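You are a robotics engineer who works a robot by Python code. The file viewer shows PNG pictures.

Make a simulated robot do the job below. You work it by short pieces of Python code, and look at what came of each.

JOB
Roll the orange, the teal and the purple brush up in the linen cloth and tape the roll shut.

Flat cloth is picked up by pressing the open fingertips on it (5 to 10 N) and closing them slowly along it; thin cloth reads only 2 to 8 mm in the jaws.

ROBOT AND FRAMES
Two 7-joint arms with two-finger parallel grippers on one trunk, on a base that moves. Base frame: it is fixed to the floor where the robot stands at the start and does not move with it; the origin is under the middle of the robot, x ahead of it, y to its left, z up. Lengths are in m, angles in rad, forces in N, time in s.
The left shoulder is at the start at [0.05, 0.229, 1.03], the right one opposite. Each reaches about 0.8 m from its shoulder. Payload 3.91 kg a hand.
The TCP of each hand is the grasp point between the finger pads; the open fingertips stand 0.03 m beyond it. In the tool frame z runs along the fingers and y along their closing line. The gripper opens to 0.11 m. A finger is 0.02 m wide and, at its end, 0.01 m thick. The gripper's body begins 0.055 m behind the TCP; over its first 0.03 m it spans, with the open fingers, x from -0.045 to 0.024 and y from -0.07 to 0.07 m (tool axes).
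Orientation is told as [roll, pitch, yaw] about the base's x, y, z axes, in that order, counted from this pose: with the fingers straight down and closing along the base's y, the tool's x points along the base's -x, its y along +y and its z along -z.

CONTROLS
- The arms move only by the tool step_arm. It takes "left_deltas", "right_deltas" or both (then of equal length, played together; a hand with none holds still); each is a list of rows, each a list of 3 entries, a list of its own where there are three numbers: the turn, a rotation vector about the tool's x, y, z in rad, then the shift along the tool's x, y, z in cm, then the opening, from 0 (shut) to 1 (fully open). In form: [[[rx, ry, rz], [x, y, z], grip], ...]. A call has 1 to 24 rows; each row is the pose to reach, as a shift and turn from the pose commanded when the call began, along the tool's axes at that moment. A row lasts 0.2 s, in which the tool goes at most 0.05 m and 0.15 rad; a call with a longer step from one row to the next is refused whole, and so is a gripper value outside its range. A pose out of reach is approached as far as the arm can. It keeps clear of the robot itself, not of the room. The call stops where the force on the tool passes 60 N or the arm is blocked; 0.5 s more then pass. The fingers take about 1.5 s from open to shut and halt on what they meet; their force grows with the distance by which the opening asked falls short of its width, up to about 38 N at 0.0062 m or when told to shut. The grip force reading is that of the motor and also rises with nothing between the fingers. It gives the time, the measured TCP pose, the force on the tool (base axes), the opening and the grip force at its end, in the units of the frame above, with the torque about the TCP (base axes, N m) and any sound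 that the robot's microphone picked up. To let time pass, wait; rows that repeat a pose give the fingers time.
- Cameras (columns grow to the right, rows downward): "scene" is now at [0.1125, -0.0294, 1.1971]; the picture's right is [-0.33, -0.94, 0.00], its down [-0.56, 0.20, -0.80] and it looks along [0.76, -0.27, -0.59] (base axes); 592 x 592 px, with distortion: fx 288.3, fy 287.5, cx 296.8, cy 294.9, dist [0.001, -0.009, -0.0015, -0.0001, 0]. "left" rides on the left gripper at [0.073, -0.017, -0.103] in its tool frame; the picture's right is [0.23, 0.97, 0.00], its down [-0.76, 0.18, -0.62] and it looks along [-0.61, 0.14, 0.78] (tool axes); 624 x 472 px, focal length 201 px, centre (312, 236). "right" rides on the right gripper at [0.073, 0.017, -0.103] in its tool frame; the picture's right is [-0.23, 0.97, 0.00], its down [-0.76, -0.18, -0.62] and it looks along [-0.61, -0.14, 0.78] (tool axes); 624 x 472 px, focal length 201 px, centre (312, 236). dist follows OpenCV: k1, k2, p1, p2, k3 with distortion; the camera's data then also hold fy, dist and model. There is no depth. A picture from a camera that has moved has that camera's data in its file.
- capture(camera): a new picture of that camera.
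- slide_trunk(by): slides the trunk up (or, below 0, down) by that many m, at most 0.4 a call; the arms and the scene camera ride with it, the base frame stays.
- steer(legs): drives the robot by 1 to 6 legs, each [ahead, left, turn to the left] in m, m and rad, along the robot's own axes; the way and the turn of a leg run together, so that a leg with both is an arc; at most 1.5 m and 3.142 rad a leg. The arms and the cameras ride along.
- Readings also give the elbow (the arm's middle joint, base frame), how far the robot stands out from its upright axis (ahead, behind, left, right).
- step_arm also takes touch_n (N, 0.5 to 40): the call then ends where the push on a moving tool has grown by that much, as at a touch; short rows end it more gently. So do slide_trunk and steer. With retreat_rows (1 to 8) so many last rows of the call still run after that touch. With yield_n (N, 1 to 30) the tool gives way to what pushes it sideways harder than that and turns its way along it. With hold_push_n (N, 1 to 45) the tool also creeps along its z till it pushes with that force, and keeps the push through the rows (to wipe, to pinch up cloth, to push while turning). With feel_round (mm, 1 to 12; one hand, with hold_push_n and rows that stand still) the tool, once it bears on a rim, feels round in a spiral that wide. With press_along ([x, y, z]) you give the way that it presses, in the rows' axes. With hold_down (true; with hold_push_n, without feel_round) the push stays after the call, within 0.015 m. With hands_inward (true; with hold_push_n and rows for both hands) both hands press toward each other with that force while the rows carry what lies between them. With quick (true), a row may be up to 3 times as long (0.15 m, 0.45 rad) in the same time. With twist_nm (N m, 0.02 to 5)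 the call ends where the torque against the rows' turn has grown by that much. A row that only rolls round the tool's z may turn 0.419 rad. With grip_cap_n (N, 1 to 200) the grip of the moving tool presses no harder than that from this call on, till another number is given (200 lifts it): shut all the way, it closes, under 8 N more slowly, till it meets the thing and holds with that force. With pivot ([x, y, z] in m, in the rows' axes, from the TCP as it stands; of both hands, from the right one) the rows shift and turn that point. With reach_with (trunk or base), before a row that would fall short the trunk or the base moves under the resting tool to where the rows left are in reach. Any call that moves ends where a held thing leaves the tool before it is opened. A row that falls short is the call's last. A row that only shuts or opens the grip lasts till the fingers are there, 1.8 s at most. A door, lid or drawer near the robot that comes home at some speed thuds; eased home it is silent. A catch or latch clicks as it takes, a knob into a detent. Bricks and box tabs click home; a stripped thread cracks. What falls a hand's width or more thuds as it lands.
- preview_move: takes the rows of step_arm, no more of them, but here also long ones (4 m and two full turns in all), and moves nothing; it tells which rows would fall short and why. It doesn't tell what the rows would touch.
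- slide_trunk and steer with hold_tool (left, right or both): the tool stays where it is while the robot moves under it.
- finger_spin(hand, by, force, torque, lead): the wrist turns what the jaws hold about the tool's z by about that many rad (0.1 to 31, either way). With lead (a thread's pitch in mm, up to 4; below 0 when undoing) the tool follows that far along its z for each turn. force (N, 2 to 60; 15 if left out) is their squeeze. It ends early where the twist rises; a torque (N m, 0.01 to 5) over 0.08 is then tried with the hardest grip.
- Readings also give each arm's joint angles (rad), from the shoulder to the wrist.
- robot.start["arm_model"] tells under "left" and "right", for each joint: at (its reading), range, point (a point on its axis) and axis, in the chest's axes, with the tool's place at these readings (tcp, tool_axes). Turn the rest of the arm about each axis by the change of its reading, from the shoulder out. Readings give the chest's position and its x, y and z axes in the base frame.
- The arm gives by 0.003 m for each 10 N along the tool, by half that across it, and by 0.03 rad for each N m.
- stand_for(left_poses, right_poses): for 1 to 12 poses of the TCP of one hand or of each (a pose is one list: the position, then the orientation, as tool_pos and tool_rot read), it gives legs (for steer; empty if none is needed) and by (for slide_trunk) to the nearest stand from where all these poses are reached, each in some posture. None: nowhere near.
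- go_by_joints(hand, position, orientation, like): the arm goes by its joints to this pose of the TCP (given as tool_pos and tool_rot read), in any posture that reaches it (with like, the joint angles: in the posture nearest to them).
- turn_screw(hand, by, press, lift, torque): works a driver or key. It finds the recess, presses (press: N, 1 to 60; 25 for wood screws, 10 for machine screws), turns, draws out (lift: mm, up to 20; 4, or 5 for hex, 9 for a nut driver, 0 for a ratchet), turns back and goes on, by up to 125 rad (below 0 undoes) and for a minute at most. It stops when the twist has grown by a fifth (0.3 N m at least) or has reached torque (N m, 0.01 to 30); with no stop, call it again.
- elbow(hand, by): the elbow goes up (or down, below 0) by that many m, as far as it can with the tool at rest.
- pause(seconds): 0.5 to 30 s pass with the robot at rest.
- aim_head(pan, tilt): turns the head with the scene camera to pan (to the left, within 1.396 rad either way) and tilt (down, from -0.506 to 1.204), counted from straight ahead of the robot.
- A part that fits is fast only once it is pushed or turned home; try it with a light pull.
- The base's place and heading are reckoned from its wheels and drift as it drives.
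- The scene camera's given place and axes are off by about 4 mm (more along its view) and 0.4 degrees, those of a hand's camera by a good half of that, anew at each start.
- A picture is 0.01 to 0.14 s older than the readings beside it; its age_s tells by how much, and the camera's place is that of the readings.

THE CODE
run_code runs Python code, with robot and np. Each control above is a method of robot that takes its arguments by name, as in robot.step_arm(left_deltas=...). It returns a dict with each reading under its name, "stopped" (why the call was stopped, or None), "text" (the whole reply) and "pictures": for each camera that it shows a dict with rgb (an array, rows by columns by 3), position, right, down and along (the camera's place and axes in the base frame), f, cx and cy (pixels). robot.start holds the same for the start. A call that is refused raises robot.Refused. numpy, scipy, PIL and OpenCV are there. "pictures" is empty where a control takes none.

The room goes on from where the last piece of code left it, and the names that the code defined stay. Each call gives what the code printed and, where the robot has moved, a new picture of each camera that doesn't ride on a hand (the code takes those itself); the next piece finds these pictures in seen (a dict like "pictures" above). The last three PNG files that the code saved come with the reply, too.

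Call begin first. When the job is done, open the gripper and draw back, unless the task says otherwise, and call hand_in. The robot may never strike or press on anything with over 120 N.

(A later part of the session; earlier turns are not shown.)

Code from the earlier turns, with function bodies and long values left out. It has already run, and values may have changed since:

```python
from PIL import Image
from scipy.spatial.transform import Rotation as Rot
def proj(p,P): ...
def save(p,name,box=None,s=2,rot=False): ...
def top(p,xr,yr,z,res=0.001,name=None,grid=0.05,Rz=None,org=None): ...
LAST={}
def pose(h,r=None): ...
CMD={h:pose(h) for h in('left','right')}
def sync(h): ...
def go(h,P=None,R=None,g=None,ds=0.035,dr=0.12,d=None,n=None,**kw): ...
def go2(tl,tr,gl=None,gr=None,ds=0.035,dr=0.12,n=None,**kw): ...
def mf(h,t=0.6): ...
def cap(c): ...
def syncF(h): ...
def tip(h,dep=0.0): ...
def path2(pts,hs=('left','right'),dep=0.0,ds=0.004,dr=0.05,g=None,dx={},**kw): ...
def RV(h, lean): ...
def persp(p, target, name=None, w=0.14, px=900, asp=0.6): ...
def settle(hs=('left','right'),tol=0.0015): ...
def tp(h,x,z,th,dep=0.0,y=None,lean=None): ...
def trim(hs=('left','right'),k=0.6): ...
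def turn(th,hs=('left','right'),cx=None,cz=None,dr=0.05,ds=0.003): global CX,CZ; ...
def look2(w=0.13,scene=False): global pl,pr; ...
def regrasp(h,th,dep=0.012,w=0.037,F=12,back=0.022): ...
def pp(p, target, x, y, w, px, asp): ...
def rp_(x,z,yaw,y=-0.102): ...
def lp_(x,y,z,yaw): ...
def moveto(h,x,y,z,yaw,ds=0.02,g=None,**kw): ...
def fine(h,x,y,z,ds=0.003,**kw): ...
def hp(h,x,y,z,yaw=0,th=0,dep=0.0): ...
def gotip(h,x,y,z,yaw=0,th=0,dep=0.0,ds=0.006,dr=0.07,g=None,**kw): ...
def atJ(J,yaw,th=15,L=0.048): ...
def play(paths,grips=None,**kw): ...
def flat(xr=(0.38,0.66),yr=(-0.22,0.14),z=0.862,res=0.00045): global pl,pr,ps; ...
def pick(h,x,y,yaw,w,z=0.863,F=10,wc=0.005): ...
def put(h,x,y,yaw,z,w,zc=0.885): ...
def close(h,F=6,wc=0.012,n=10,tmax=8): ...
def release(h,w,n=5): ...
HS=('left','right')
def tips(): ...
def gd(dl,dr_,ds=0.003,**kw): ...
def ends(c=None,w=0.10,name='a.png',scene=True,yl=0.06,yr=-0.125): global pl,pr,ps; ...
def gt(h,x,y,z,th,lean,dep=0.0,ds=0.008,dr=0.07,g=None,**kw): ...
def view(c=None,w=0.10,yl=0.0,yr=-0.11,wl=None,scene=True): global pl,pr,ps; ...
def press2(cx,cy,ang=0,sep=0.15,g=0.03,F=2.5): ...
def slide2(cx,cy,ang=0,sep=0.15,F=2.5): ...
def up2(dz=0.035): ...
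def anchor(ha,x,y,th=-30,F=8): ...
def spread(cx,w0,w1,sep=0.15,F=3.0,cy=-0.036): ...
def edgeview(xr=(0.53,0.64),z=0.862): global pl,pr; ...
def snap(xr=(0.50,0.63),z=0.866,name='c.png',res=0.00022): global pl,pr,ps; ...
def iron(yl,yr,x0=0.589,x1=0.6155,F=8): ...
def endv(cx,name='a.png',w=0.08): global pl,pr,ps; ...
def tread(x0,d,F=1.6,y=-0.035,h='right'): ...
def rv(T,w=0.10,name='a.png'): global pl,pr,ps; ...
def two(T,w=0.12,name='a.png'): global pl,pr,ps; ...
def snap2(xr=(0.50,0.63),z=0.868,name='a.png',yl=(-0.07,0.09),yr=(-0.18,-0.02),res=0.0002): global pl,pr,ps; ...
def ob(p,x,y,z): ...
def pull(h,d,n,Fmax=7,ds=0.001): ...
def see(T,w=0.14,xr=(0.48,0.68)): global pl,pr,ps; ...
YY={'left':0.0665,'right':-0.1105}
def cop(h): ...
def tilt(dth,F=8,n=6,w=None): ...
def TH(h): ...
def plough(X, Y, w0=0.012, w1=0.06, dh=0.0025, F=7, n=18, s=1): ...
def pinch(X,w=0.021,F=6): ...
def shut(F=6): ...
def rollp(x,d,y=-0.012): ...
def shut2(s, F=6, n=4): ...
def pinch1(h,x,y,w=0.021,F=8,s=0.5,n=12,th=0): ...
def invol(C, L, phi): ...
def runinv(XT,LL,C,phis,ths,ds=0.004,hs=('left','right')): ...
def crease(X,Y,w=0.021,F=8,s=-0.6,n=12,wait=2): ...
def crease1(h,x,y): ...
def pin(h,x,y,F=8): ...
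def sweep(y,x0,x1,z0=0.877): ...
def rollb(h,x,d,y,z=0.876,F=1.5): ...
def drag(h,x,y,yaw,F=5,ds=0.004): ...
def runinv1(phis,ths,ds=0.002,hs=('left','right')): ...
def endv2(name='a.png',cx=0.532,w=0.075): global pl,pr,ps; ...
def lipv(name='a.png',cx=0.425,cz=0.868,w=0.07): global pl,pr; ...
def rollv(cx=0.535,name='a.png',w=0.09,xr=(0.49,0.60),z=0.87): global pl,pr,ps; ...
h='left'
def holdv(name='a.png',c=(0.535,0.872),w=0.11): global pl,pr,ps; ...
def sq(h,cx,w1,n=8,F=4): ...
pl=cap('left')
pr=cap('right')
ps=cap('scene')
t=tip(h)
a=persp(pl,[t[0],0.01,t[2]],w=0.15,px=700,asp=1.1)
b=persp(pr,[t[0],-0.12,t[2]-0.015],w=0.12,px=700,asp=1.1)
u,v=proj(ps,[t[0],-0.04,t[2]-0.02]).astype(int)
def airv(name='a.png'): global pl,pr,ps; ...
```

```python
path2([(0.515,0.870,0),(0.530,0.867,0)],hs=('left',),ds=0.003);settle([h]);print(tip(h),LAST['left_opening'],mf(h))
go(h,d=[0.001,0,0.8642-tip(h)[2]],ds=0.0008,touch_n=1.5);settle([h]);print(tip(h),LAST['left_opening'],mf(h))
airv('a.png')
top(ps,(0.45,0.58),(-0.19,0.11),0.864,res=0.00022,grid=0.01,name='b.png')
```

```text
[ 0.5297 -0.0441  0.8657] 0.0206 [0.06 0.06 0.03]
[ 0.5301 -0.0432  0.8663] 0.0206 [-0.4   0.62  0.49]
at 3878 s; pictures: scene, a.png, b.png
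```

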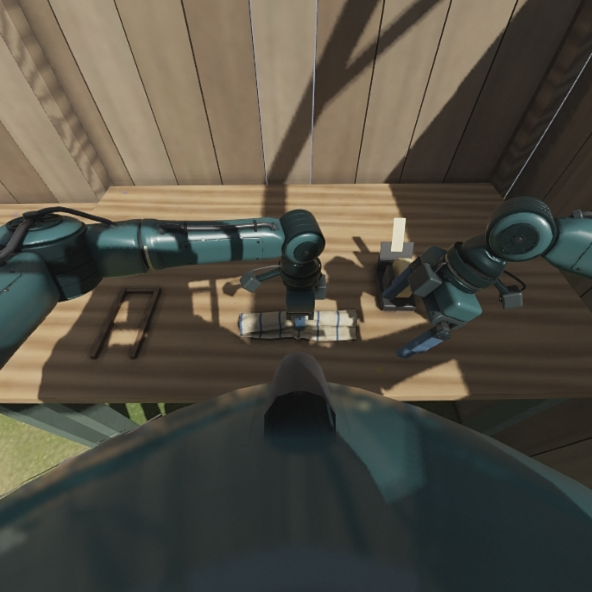

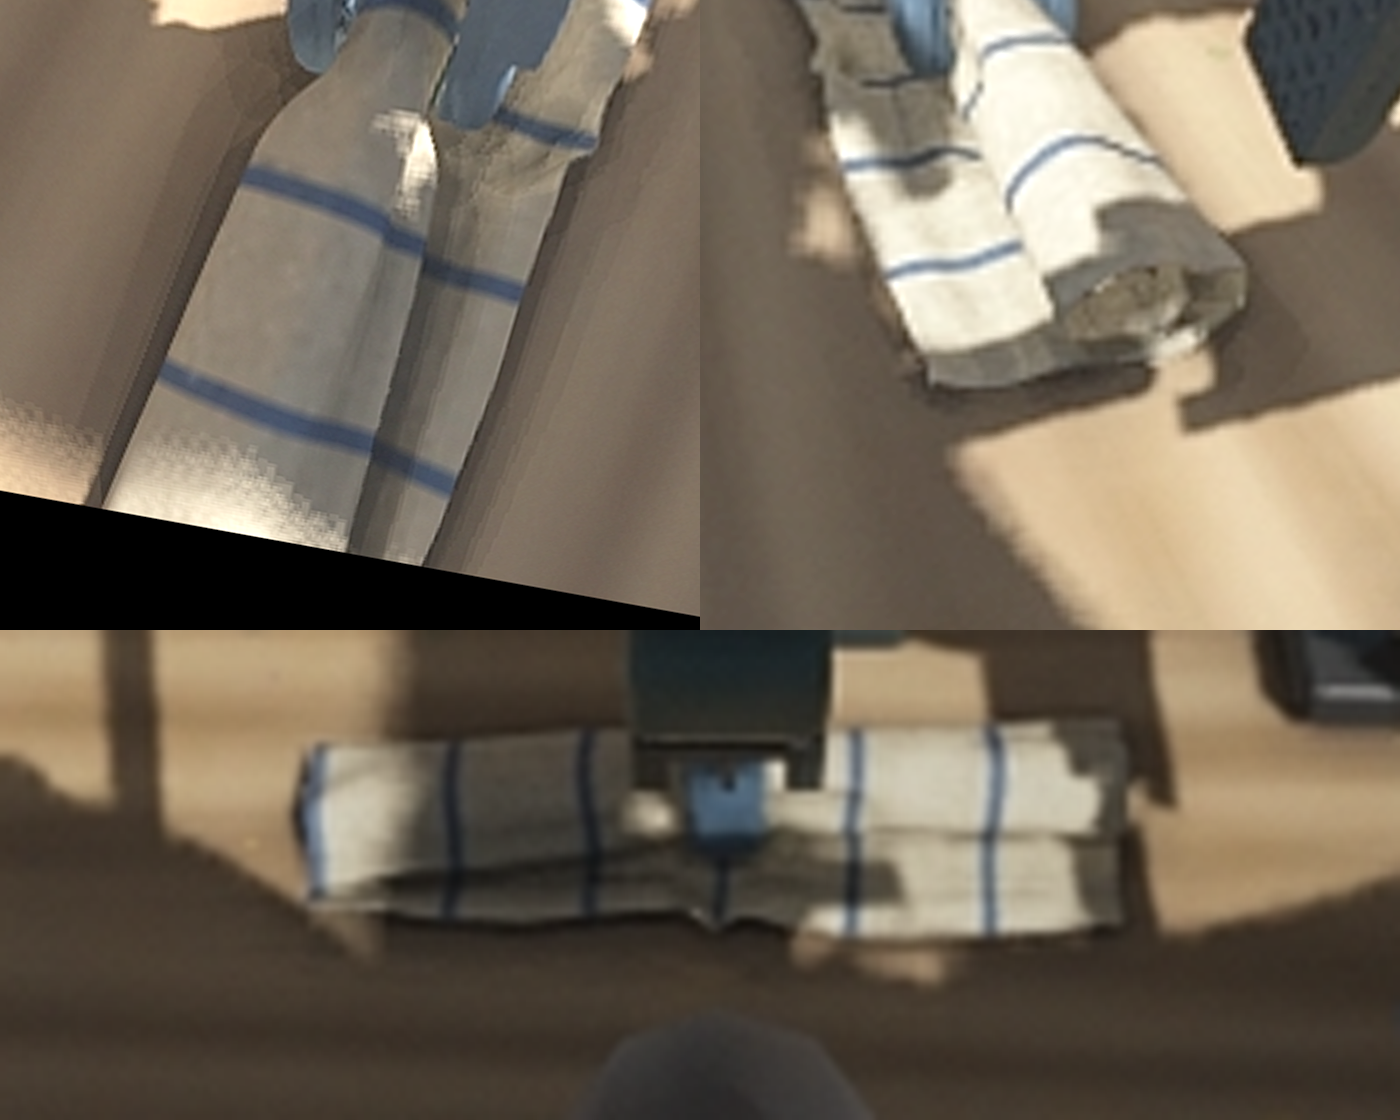

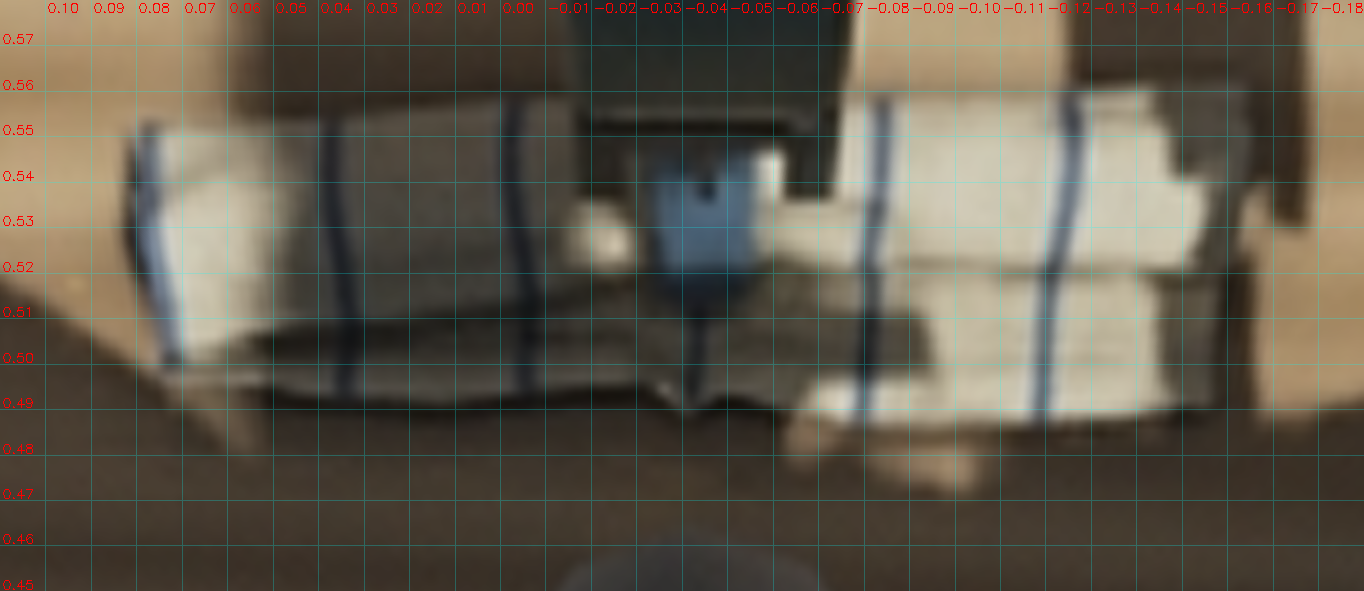

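```python
go(h,d=[0,0,-0.0008],ds=0.0004);print(tip(h),mf(h))
release(h,0.030,n=4);settle([h]);go(h,d=[0,0,0.04],ds=0.004)
gt('left',0.525,0.06,0.94,0,0,g=0.105,ds=0.015,grip_cap_n=200)
gt('right',0.51,-0.135,0.94,0,0,g=0.105,ds=0.015);settle()
flat(xr=(0.45,0.59),yr=(-0.19,0.11),z=0.866,res=0.0004)
gt('left',0.535,0.05,0.94,0,45,g=0.105,ds=0.015)
gt('left',0.542,0.035,0.925,0,74,g=0.105,ds=0.012)
gt('right',0.465,-0.185,0.93,0,58,g=0.105,ds=0.012);settle()
pl=cap('left');pr=cap('right')
a=persp(pl,[0.522,0.08,0.873],w=0.08,px=1000,asp=0.55)
b=persp(pr,[0.52,-0.155,0.873],w=0.09,px=1000,asp=0.55)
Image.fromarray(np.vstack([a,b])).save('c.png')
```

```text
[ 0.5304 -0.0423  0.8646] [-0.39  0.59  0.95]
at 3899 s; pictures: scene, a.png, b.png, c.png
```

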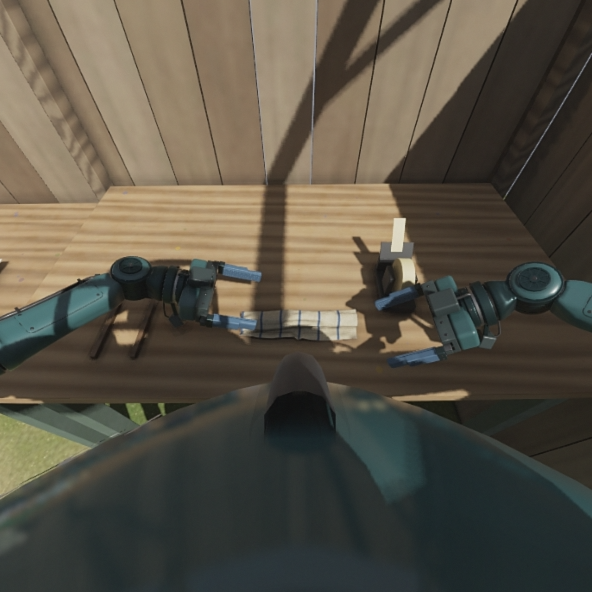

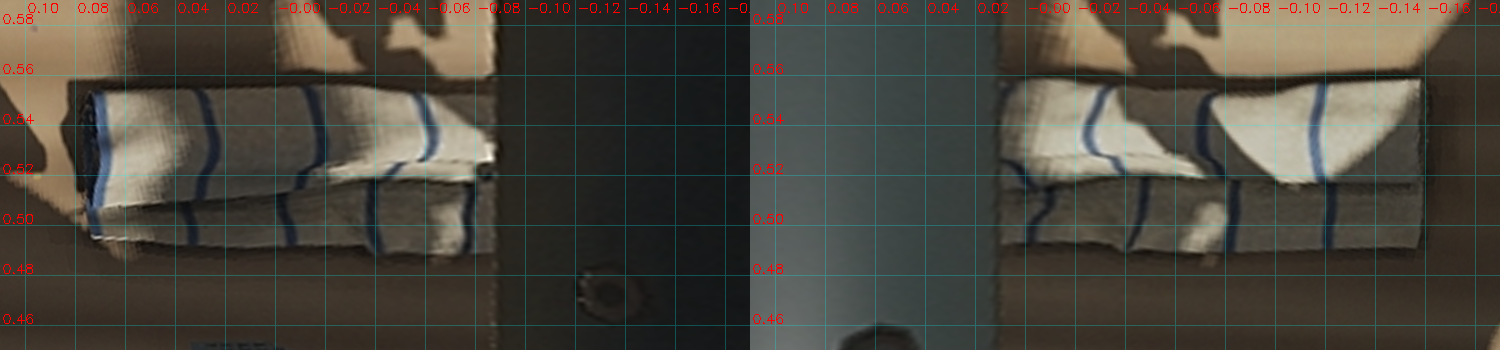

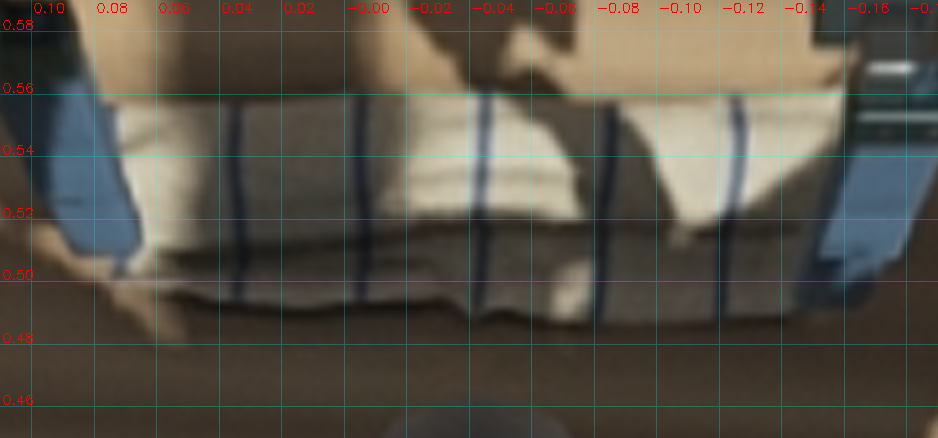

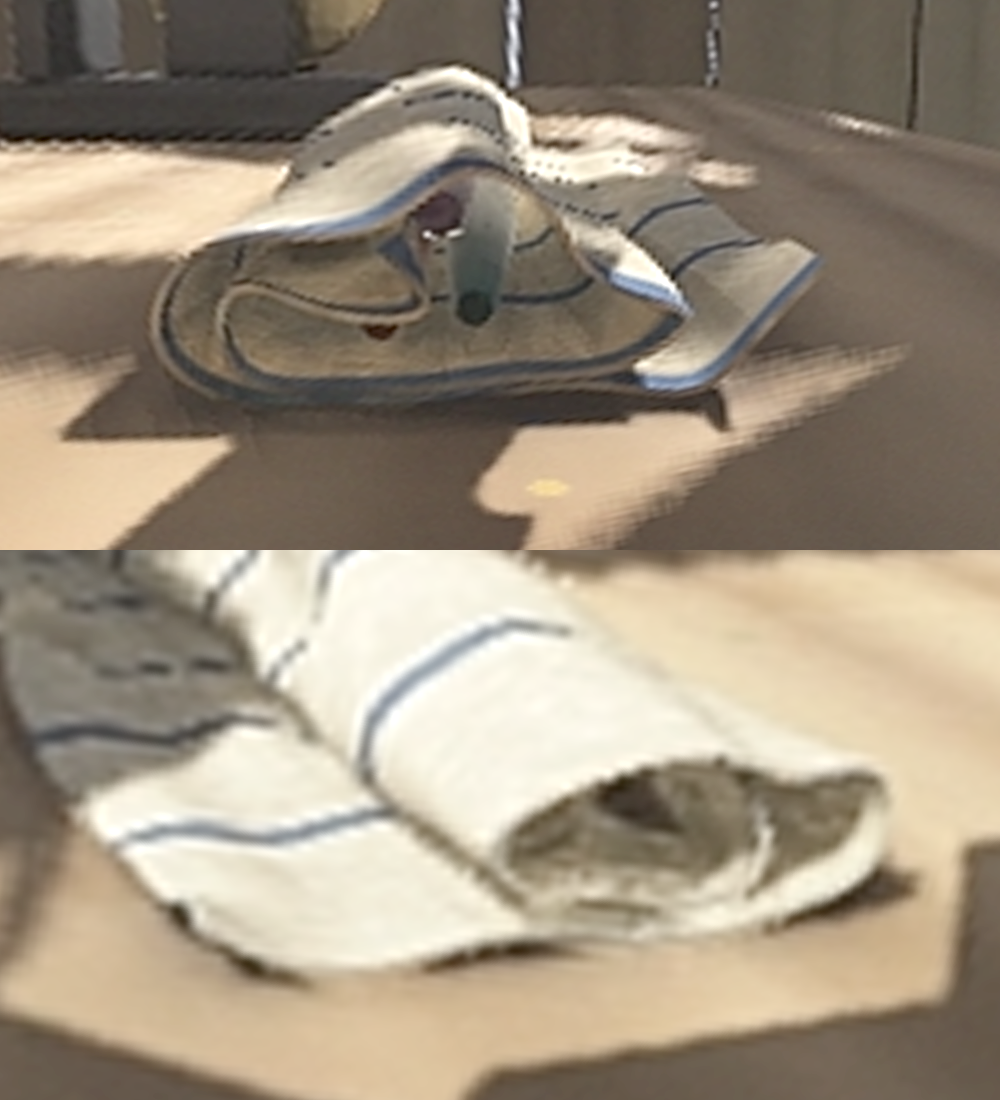

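```python
gt('right',0.48,-0.16,0.94,0,20,g=0.105,ds=0.012)
gt('left',0.52,0.05,0.94,0,35,g=0.105,ds=0.015)
def ps_(h,X,Y,w,z,dh=0.0025):
    th=-np.degrees(np.arctan(dh/(w+0.02)));P,R=tp(h,0,0,th,y=0,lean=0)
    ex=Rot.from_euler('y',np.radians(th)).as_matrix()[:,0]
    return P+np.array([X,Y,z])+ex*(w/2+0.01),R
PX={'left':0.4895,'right':0.4935};PY={'left':0.030,'right':-0.077}
go2(ps_('left',PX['left'],PY['left']+0.01,0,0.92),ps_('right',PX['right'],PY['right']-0.01,0,0.92),gl=0,gr=0,ds=0.012,dr=0.07,grip_cap_n=10);settle()
go2(*[ps_(h,PX[h],PY[h],0,0.888) for h in HS],ds=0.008);settle()
e={h:ps_(h,PX[h],PY[h],0,0.888)[0]-pose(h)[0] for h in HS};print(e)
go2(*[(ps_(h,PX[h],PY[h],0,0.872)[0]+0.6*e[h]*[1,1,0],None) for h in HS],ds=0.004);settle()
print(tips())
def pv(name='a.png',cx=0.52,w=0.10,xr=(0.47,0.58)):
    global pl,pr,ps
    pl=cap('left');pr=cap('right');ps=cap('scene')
    a=persp(pl,[cx,tip('left')[1]+0.02,0.872],w=w,px=700,asp=0.85);b=persp(pr,[cx,tip('right')[1]-0.03,0.872],w=w,px=700,asp=0.85)
    c=np.hstack([top(pl,xr,(-0.04,0.10),0.868,res=0.0002,grid=0.01)[:,:700],top(pr,xr,(-0.18,-0.04),0.868,res=0.0002,grid=0.01)[:,:700]])
    Image.fromarray(np.vstack([np.hstack([a,b]),c])).save(name)
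pv()
```

```text
{'left': array([-1.59482174e-04, -6.38890114e-04, -9.13163527e-05]), 'right': array([0.00051906, 0.00143892, 0.00240868])}
{'left': array([0.5003, 0.0308, 0.8733]), 'right': array([ 0.5033, -0.0762,  0.8705])}
at 3915 s; pictures: scene, a.png
```

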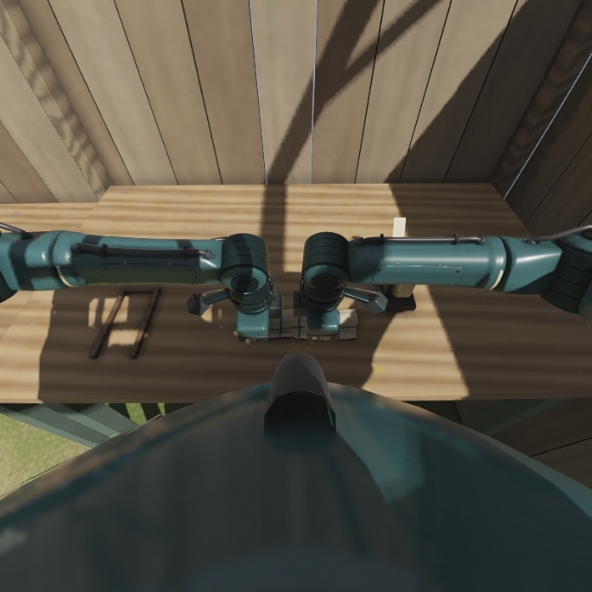

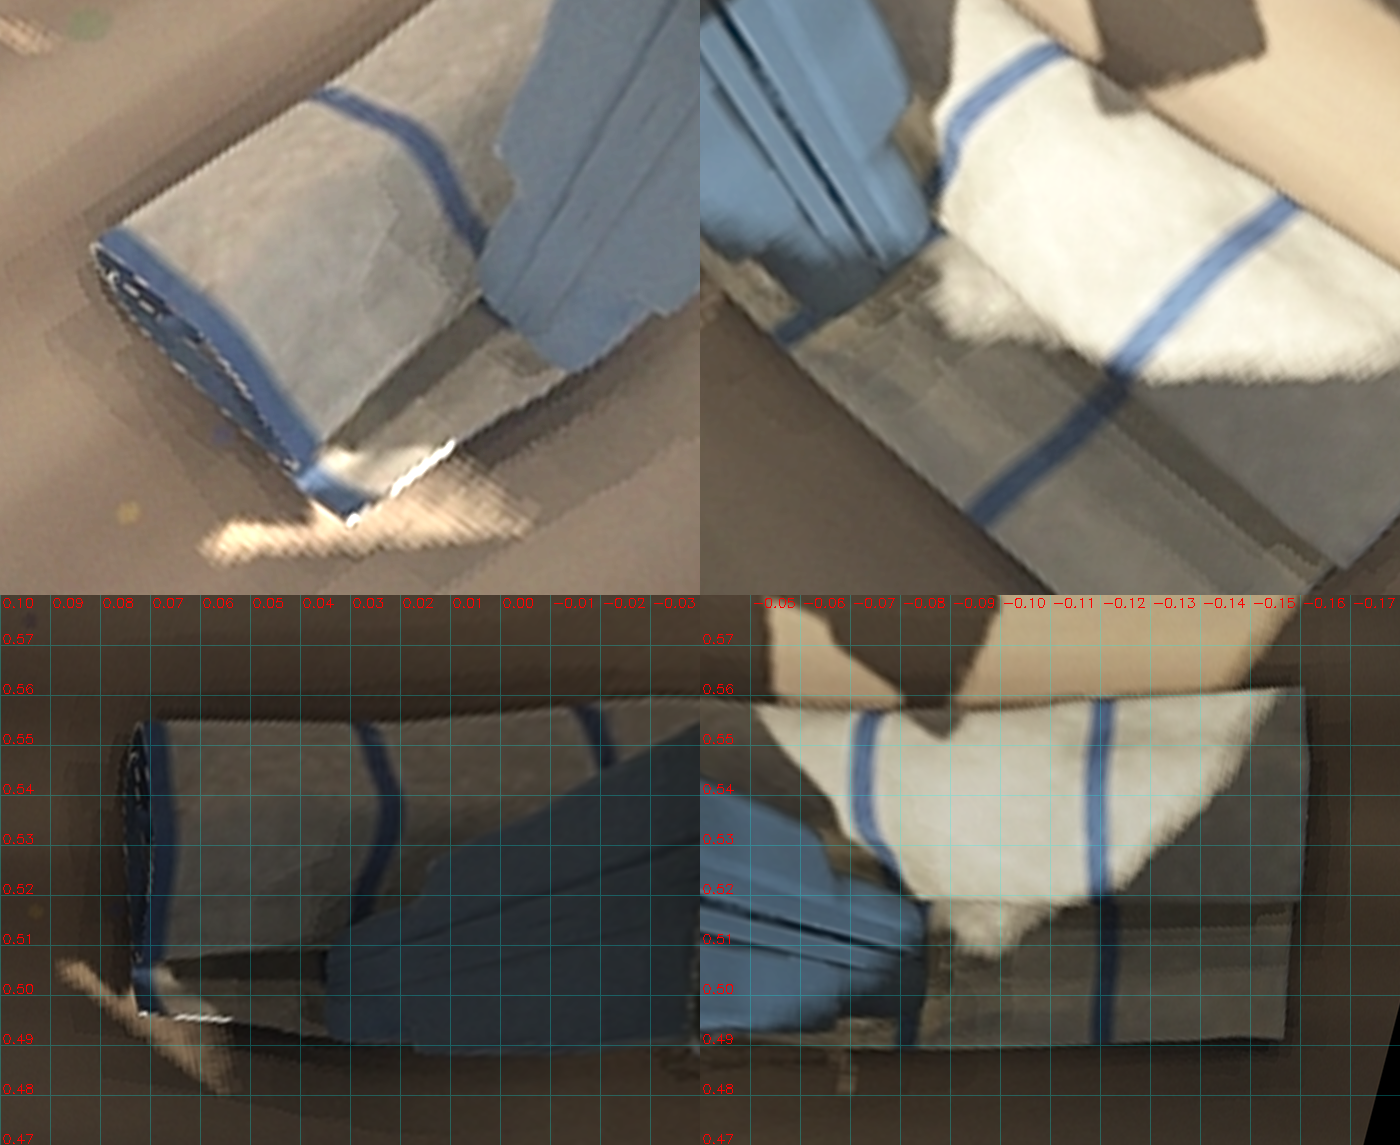

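```python
PX['left']-=0.001
gd([-0.001,0,0.866-tip('left')[2]],[0,0,0.866-tip('right')[2]],ds=0.002)
play({h:[CMD[h]]*10 for h in HS},hold_push_n=4)
for h in HS: syncF(h)
print(tips(),[cop(h) for h in HS])
PW={'left':0.0,'right':0.0}
def plough2(W1,n=10,F=4):
    off={h:CMD[h][0]-ps_(h,PX[h],PY[h],PW[h],0.86)[0] for h in HS}
    W={h:[PW[h]+(W1[h]-PW[h])*min(1,(k+1)/n) for k in range(n+3)] for h in HS}
    play({h:[(ps_(h,PX[h],PY[h],w,0.86)[0]+off[h],ps_(h,PX[h],PY[h],w,0.86)[1]) for w in W[h]] for h in HS},{h:[w/0.11 for w in W[h]] for h in HS},hold_push_n=F,grip_cap_n=200)
    for h in HS: syncF(h);PW[h]=W1[h]
    print(tips(),[LAST[h+'_opening'] for h in HS],[cop(h) for h in HS])
plough2({'left':0.017,'right':0.012})
pv()
```

```text
{'left': array([0.4992, 0.0289, 0.8617]), 'right': array([ 0.504 , -0.078 ,  0.8625])} [(array([-0.8,  0.1,  5.1]), array([-0.057,  0.029, -0.01 ]), np.float64(-0.0045)), (array([ 0.1, -0.6,  2.9]), array([-0.014, -0.033, -0.03 ]), np.float64(0.0065))]
{'left': array([0.5085, 0.0298, 0.8629]), 'right': array([ 0.5107, -0.0769,  0.8627])} [0.0183, 0.0149] [(array([-0.3, -0.1,  3.7]), array([0.018, 0.014, 0.   ]), np.float64(-0.0033)), (array([0.1, 0. , 3.2]), array([ 0.004,  0.031, -0.04 ]), np.float64(-0.0129))]
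at 3925 s; pictures: scene, a.png
```

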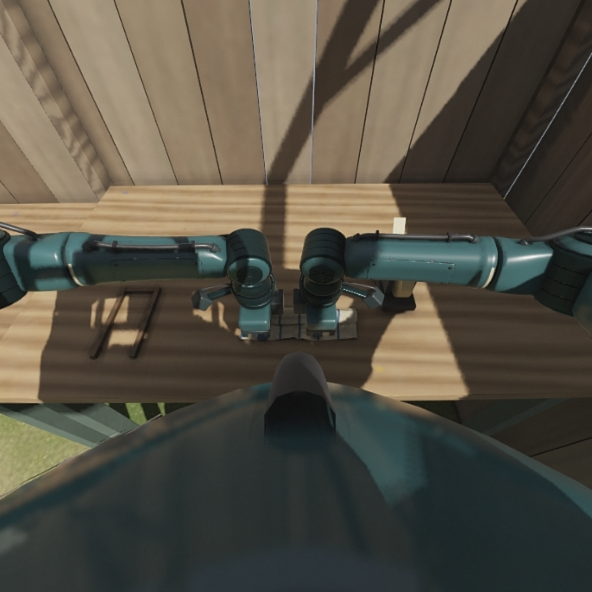

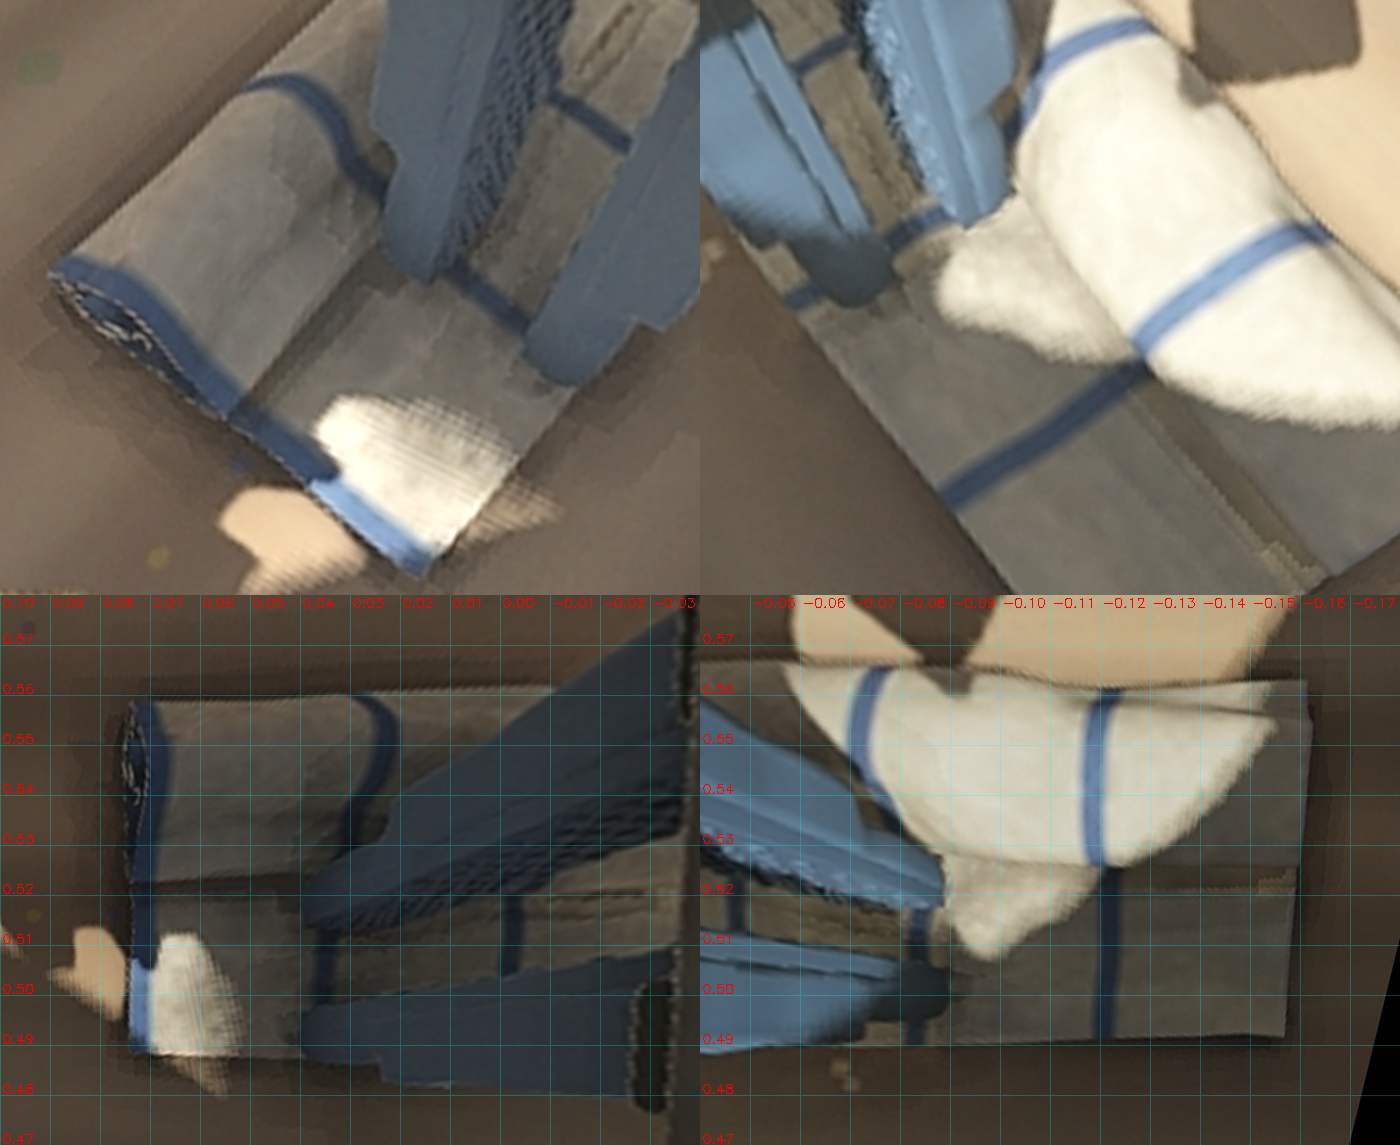

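```python
plough2({'left':0.026,'right':0.020},n=3)
pv(xr=(0.475,0.585),cx=0.53)
```

```text
{'left': array([0.5109, 0.0303, 0.8637]), 'right': array([ 0.5143, -0.0761,  0.8629])} [0.0259, 0.0203] [(array([-0.7,  1.1,  3.2]), array([0.002, 0.092, 0.01 ]), np.float64(-0.0236)), (array([-0.6, -0.2,  1.9]), array([-0.   ,  0.102, -0.02 ]), np.float64(-0.0468))]
at 3930 s; pictures: scene, a.png
```

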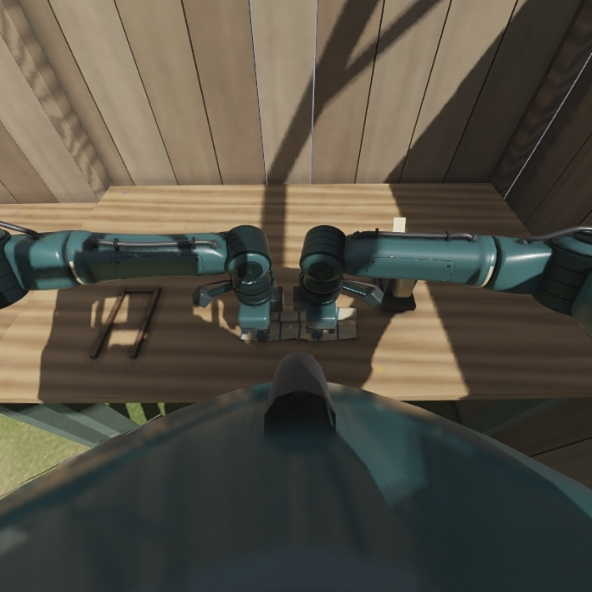

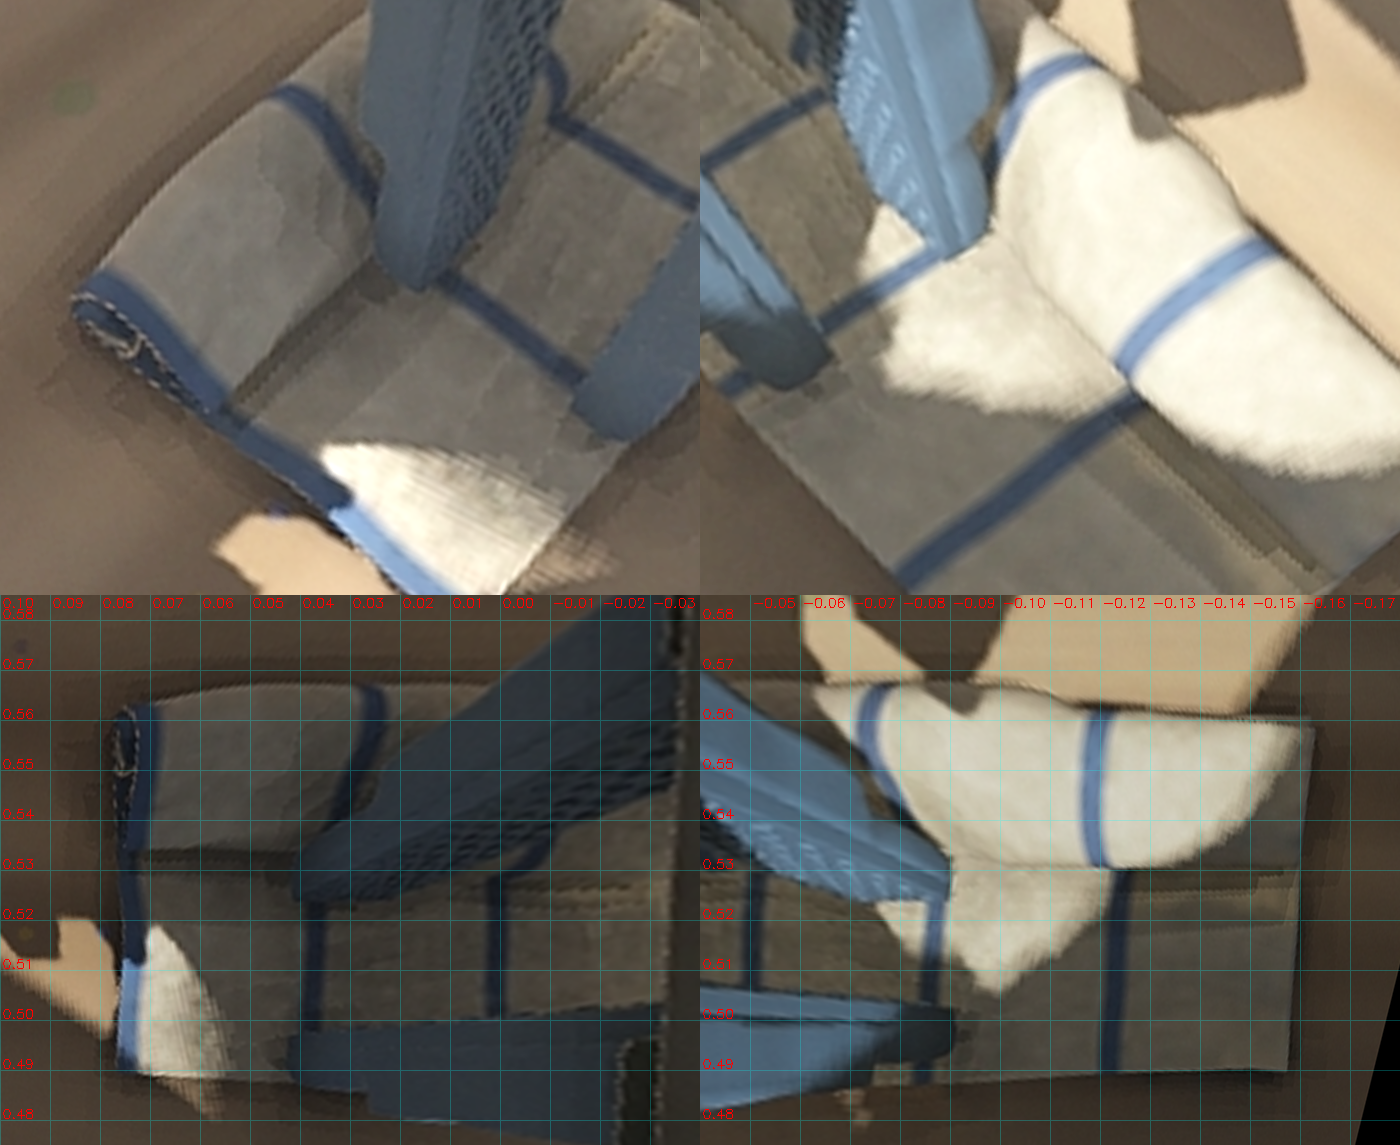

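```python
gd([-0.0005,0,0.005],[-0.0005,0,0.005],ds=0.0015)
gd([-0.004,0,0.035],[-0.004,0,0.035],ds=0.005);sync('left');sync('right')
go2(tp('left',0.53,0.94,0,y=0.06),tp('right',0.52,0.94,0,y=-0.135),gl=0.95,gr=0.95,ds=0.012,dr=0.07,grip_cap_n=200);settle()
flat(xr=(0.46,0.60),yr=(-0.19,0.11),z=0.866,res=0.0004)
def ends2(cx,name='c.png',wl=0.09,wr=0.10,off=-0.012):
    global pl,pr
    gt('left',cx+0.005,0.05,0.94,0,45,g=0.105,ds=0.015)
    gt('left',cx+0.012,0.035,0.925,0,74,g=0.105,ds=0.012)
    gt('right',0.465,-0.185,0.93,0,58,g=0.105,ds=0.012);settle()
    pl=cap('left');pr=cap('right')
    a=persp(pl,[cx+off,0.08,0.873],w=wl,px=1000,asp=0.5)
    b=persp(pr,[cx+off,-0.155,0.873],w=wr,px=1000,asp=0.55)
    Image.fromarray(np.vstack([a,b])).save(name)
ends2(0.54)
```

```text
at 3944 s; pictures: scene, a.png, b.png, c.png
```

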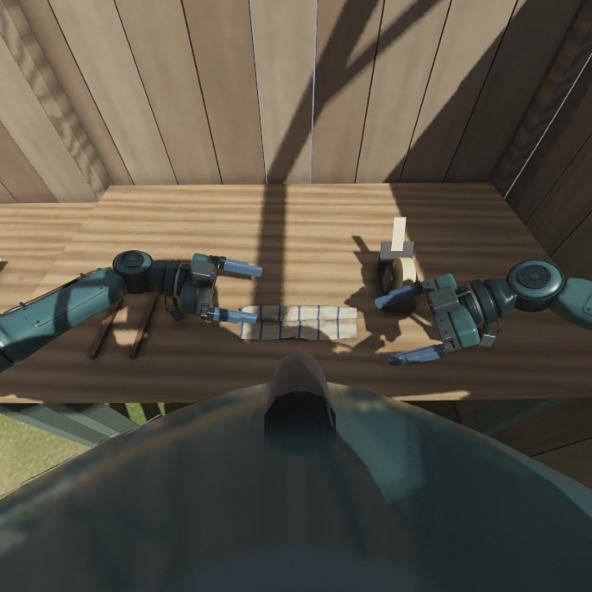

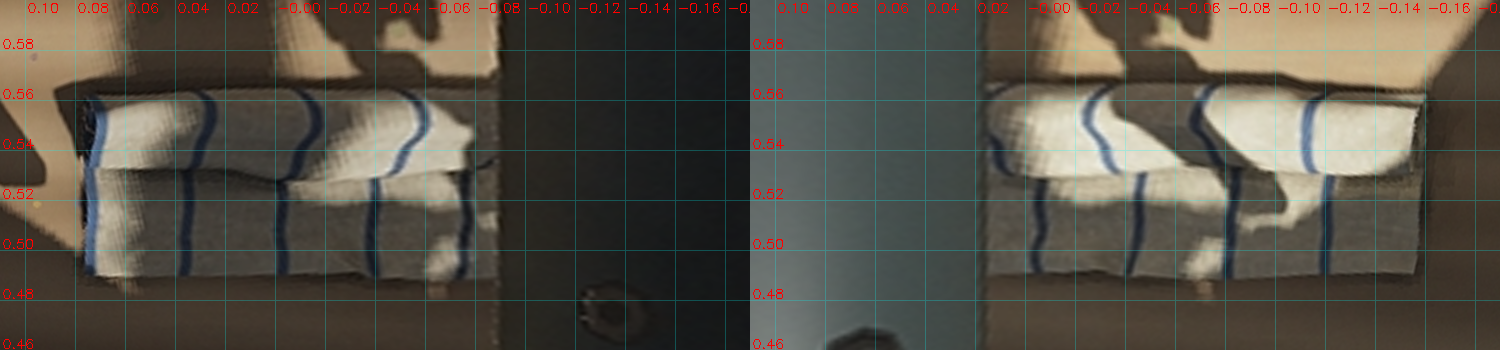

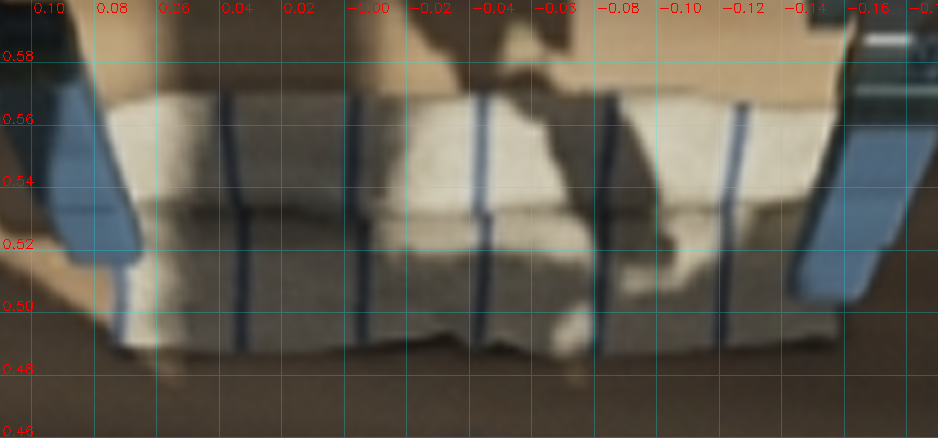

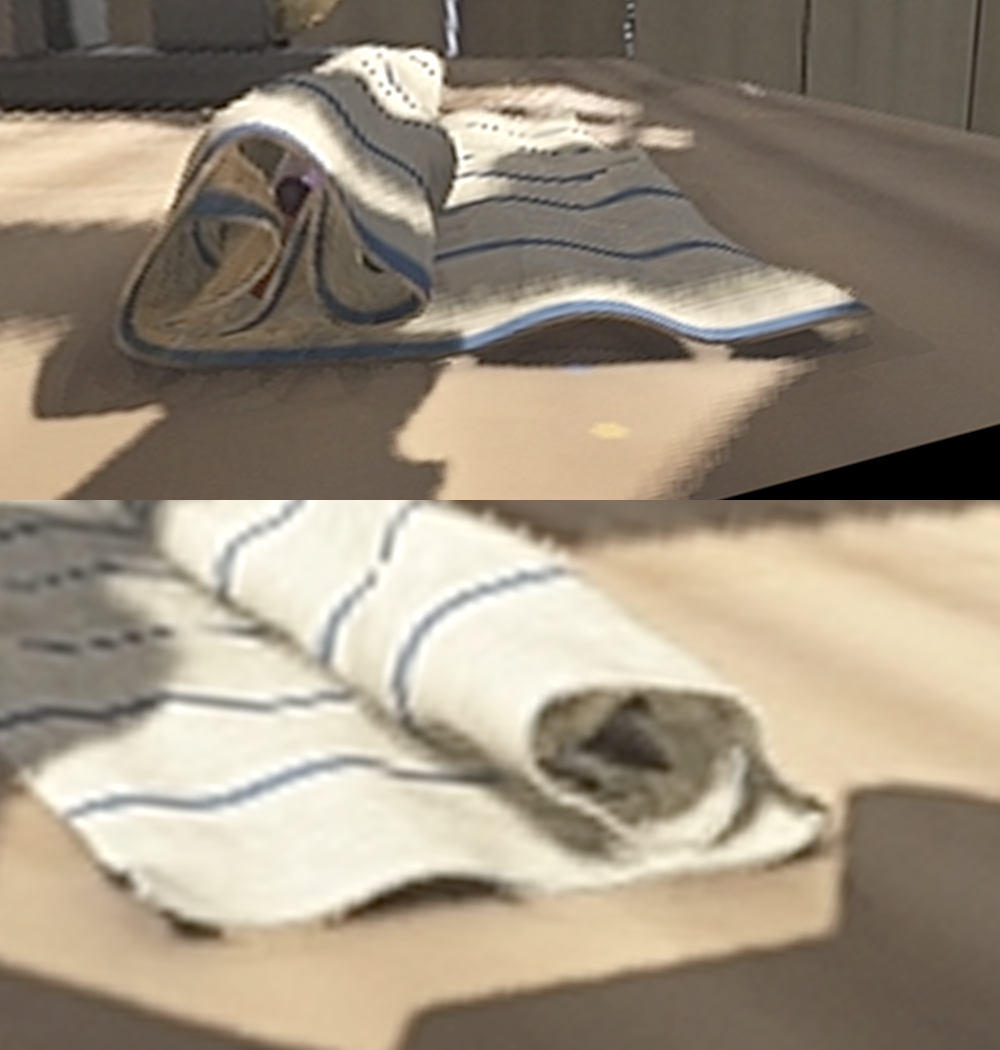

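```python
gt('right',0.48,-0.16,0.94,0,20,g=0.105,ds=0.012)
gt('left',0.52,0.05,0.94,0,35,g=0.105,ds=0.015)
YY['left']=0.033;YY['right']=-0.111
pinch({'left':0.492,'right':0.4905},w=0.024,F=7)
lipv(cx=0.497,cz=0.865,w=0.07)
snap2((0.465,0.545),z=0.864,name='b.png')
```

```text
{'left': array([0.4919, 0.0333, 0.8613]), 'right': array([ 0.4898, -0.1112,  0.8608])} [0.0246, 0.024]
at 3955 s; pictures: scene, a.png, b.png
```

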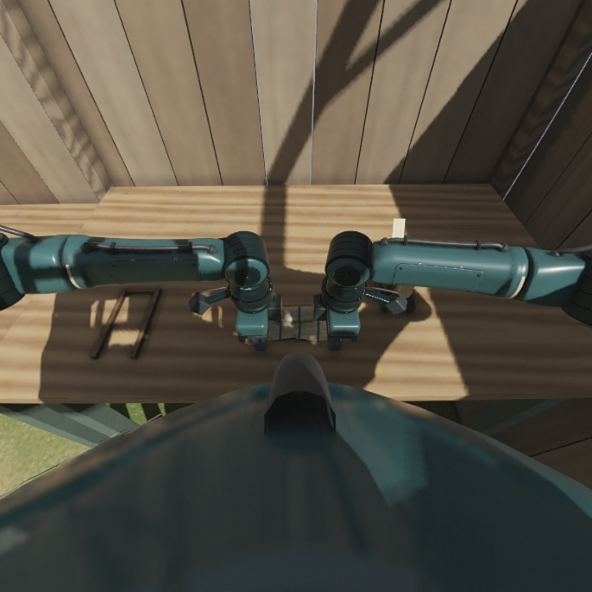

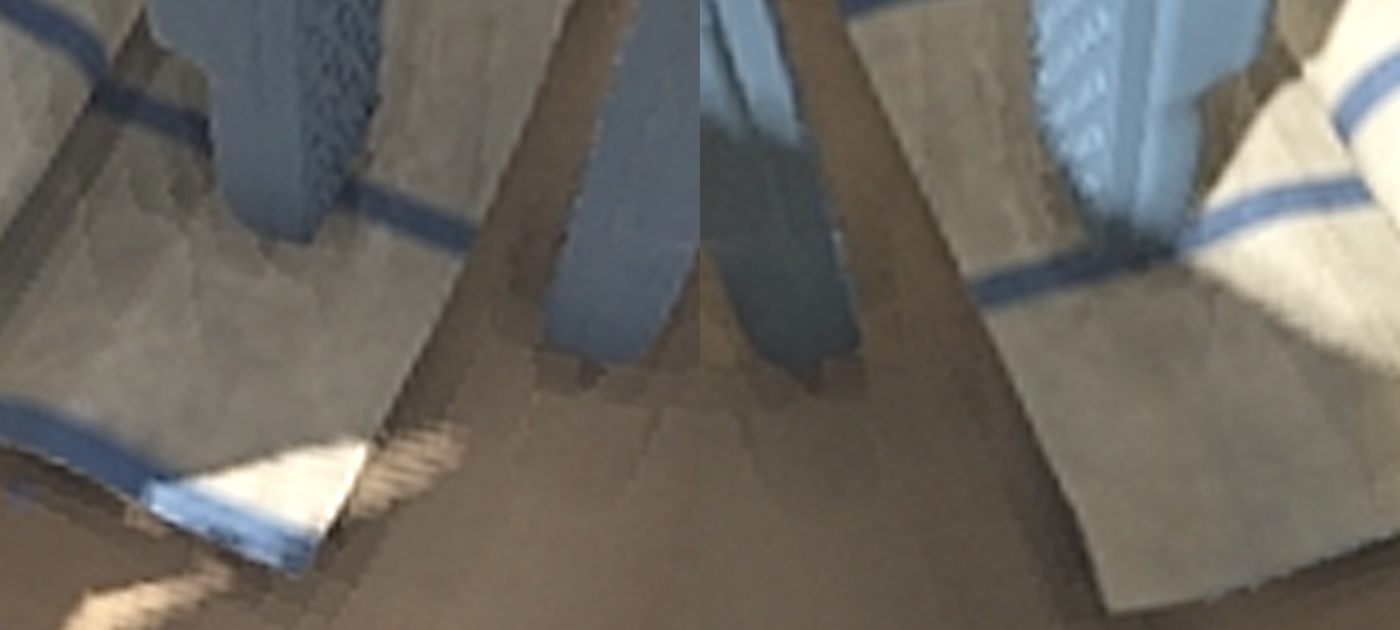

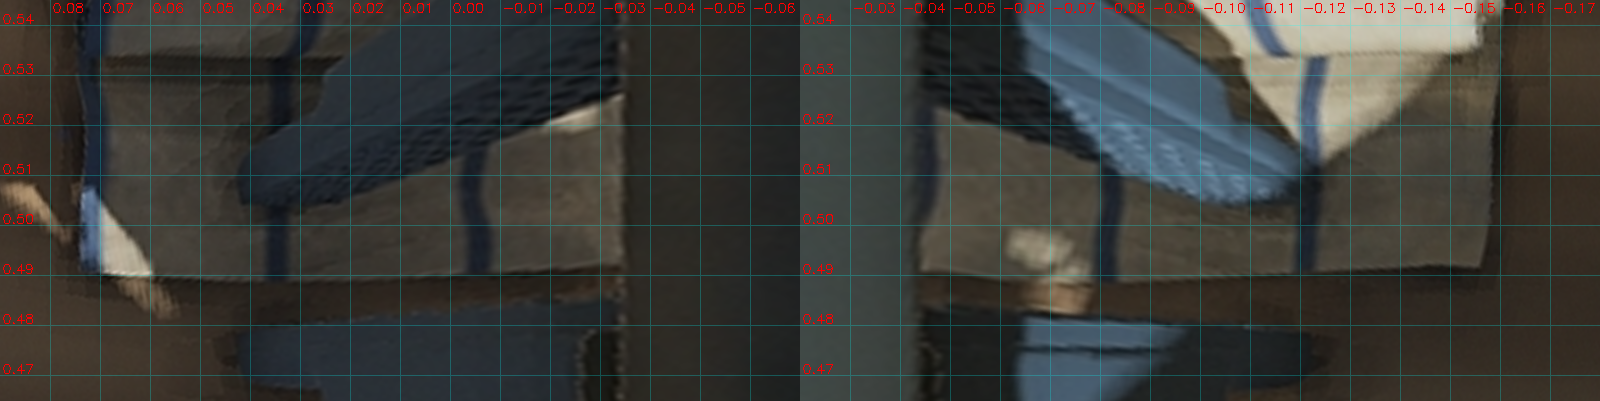

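```python
shut2(1,F=7,n=14)
lipv(cx=0.502,cz=0.866,w=0.07)
snap2((0.465,0.575),z=0.866,name='b.png')
```

```text
STOP: stopped in row 12 (right hand): the held thing left the tool; the commanded pose is now th
{'left': array([0.5007, 0.0324, 0.8617]), 'right': array([ 0.4987, -0.109 ,  0.8627])} [(0.0048, 0.5), (0.0045, 6.1)]
at 3959 s; pictures: scene, a.png, b.png
```

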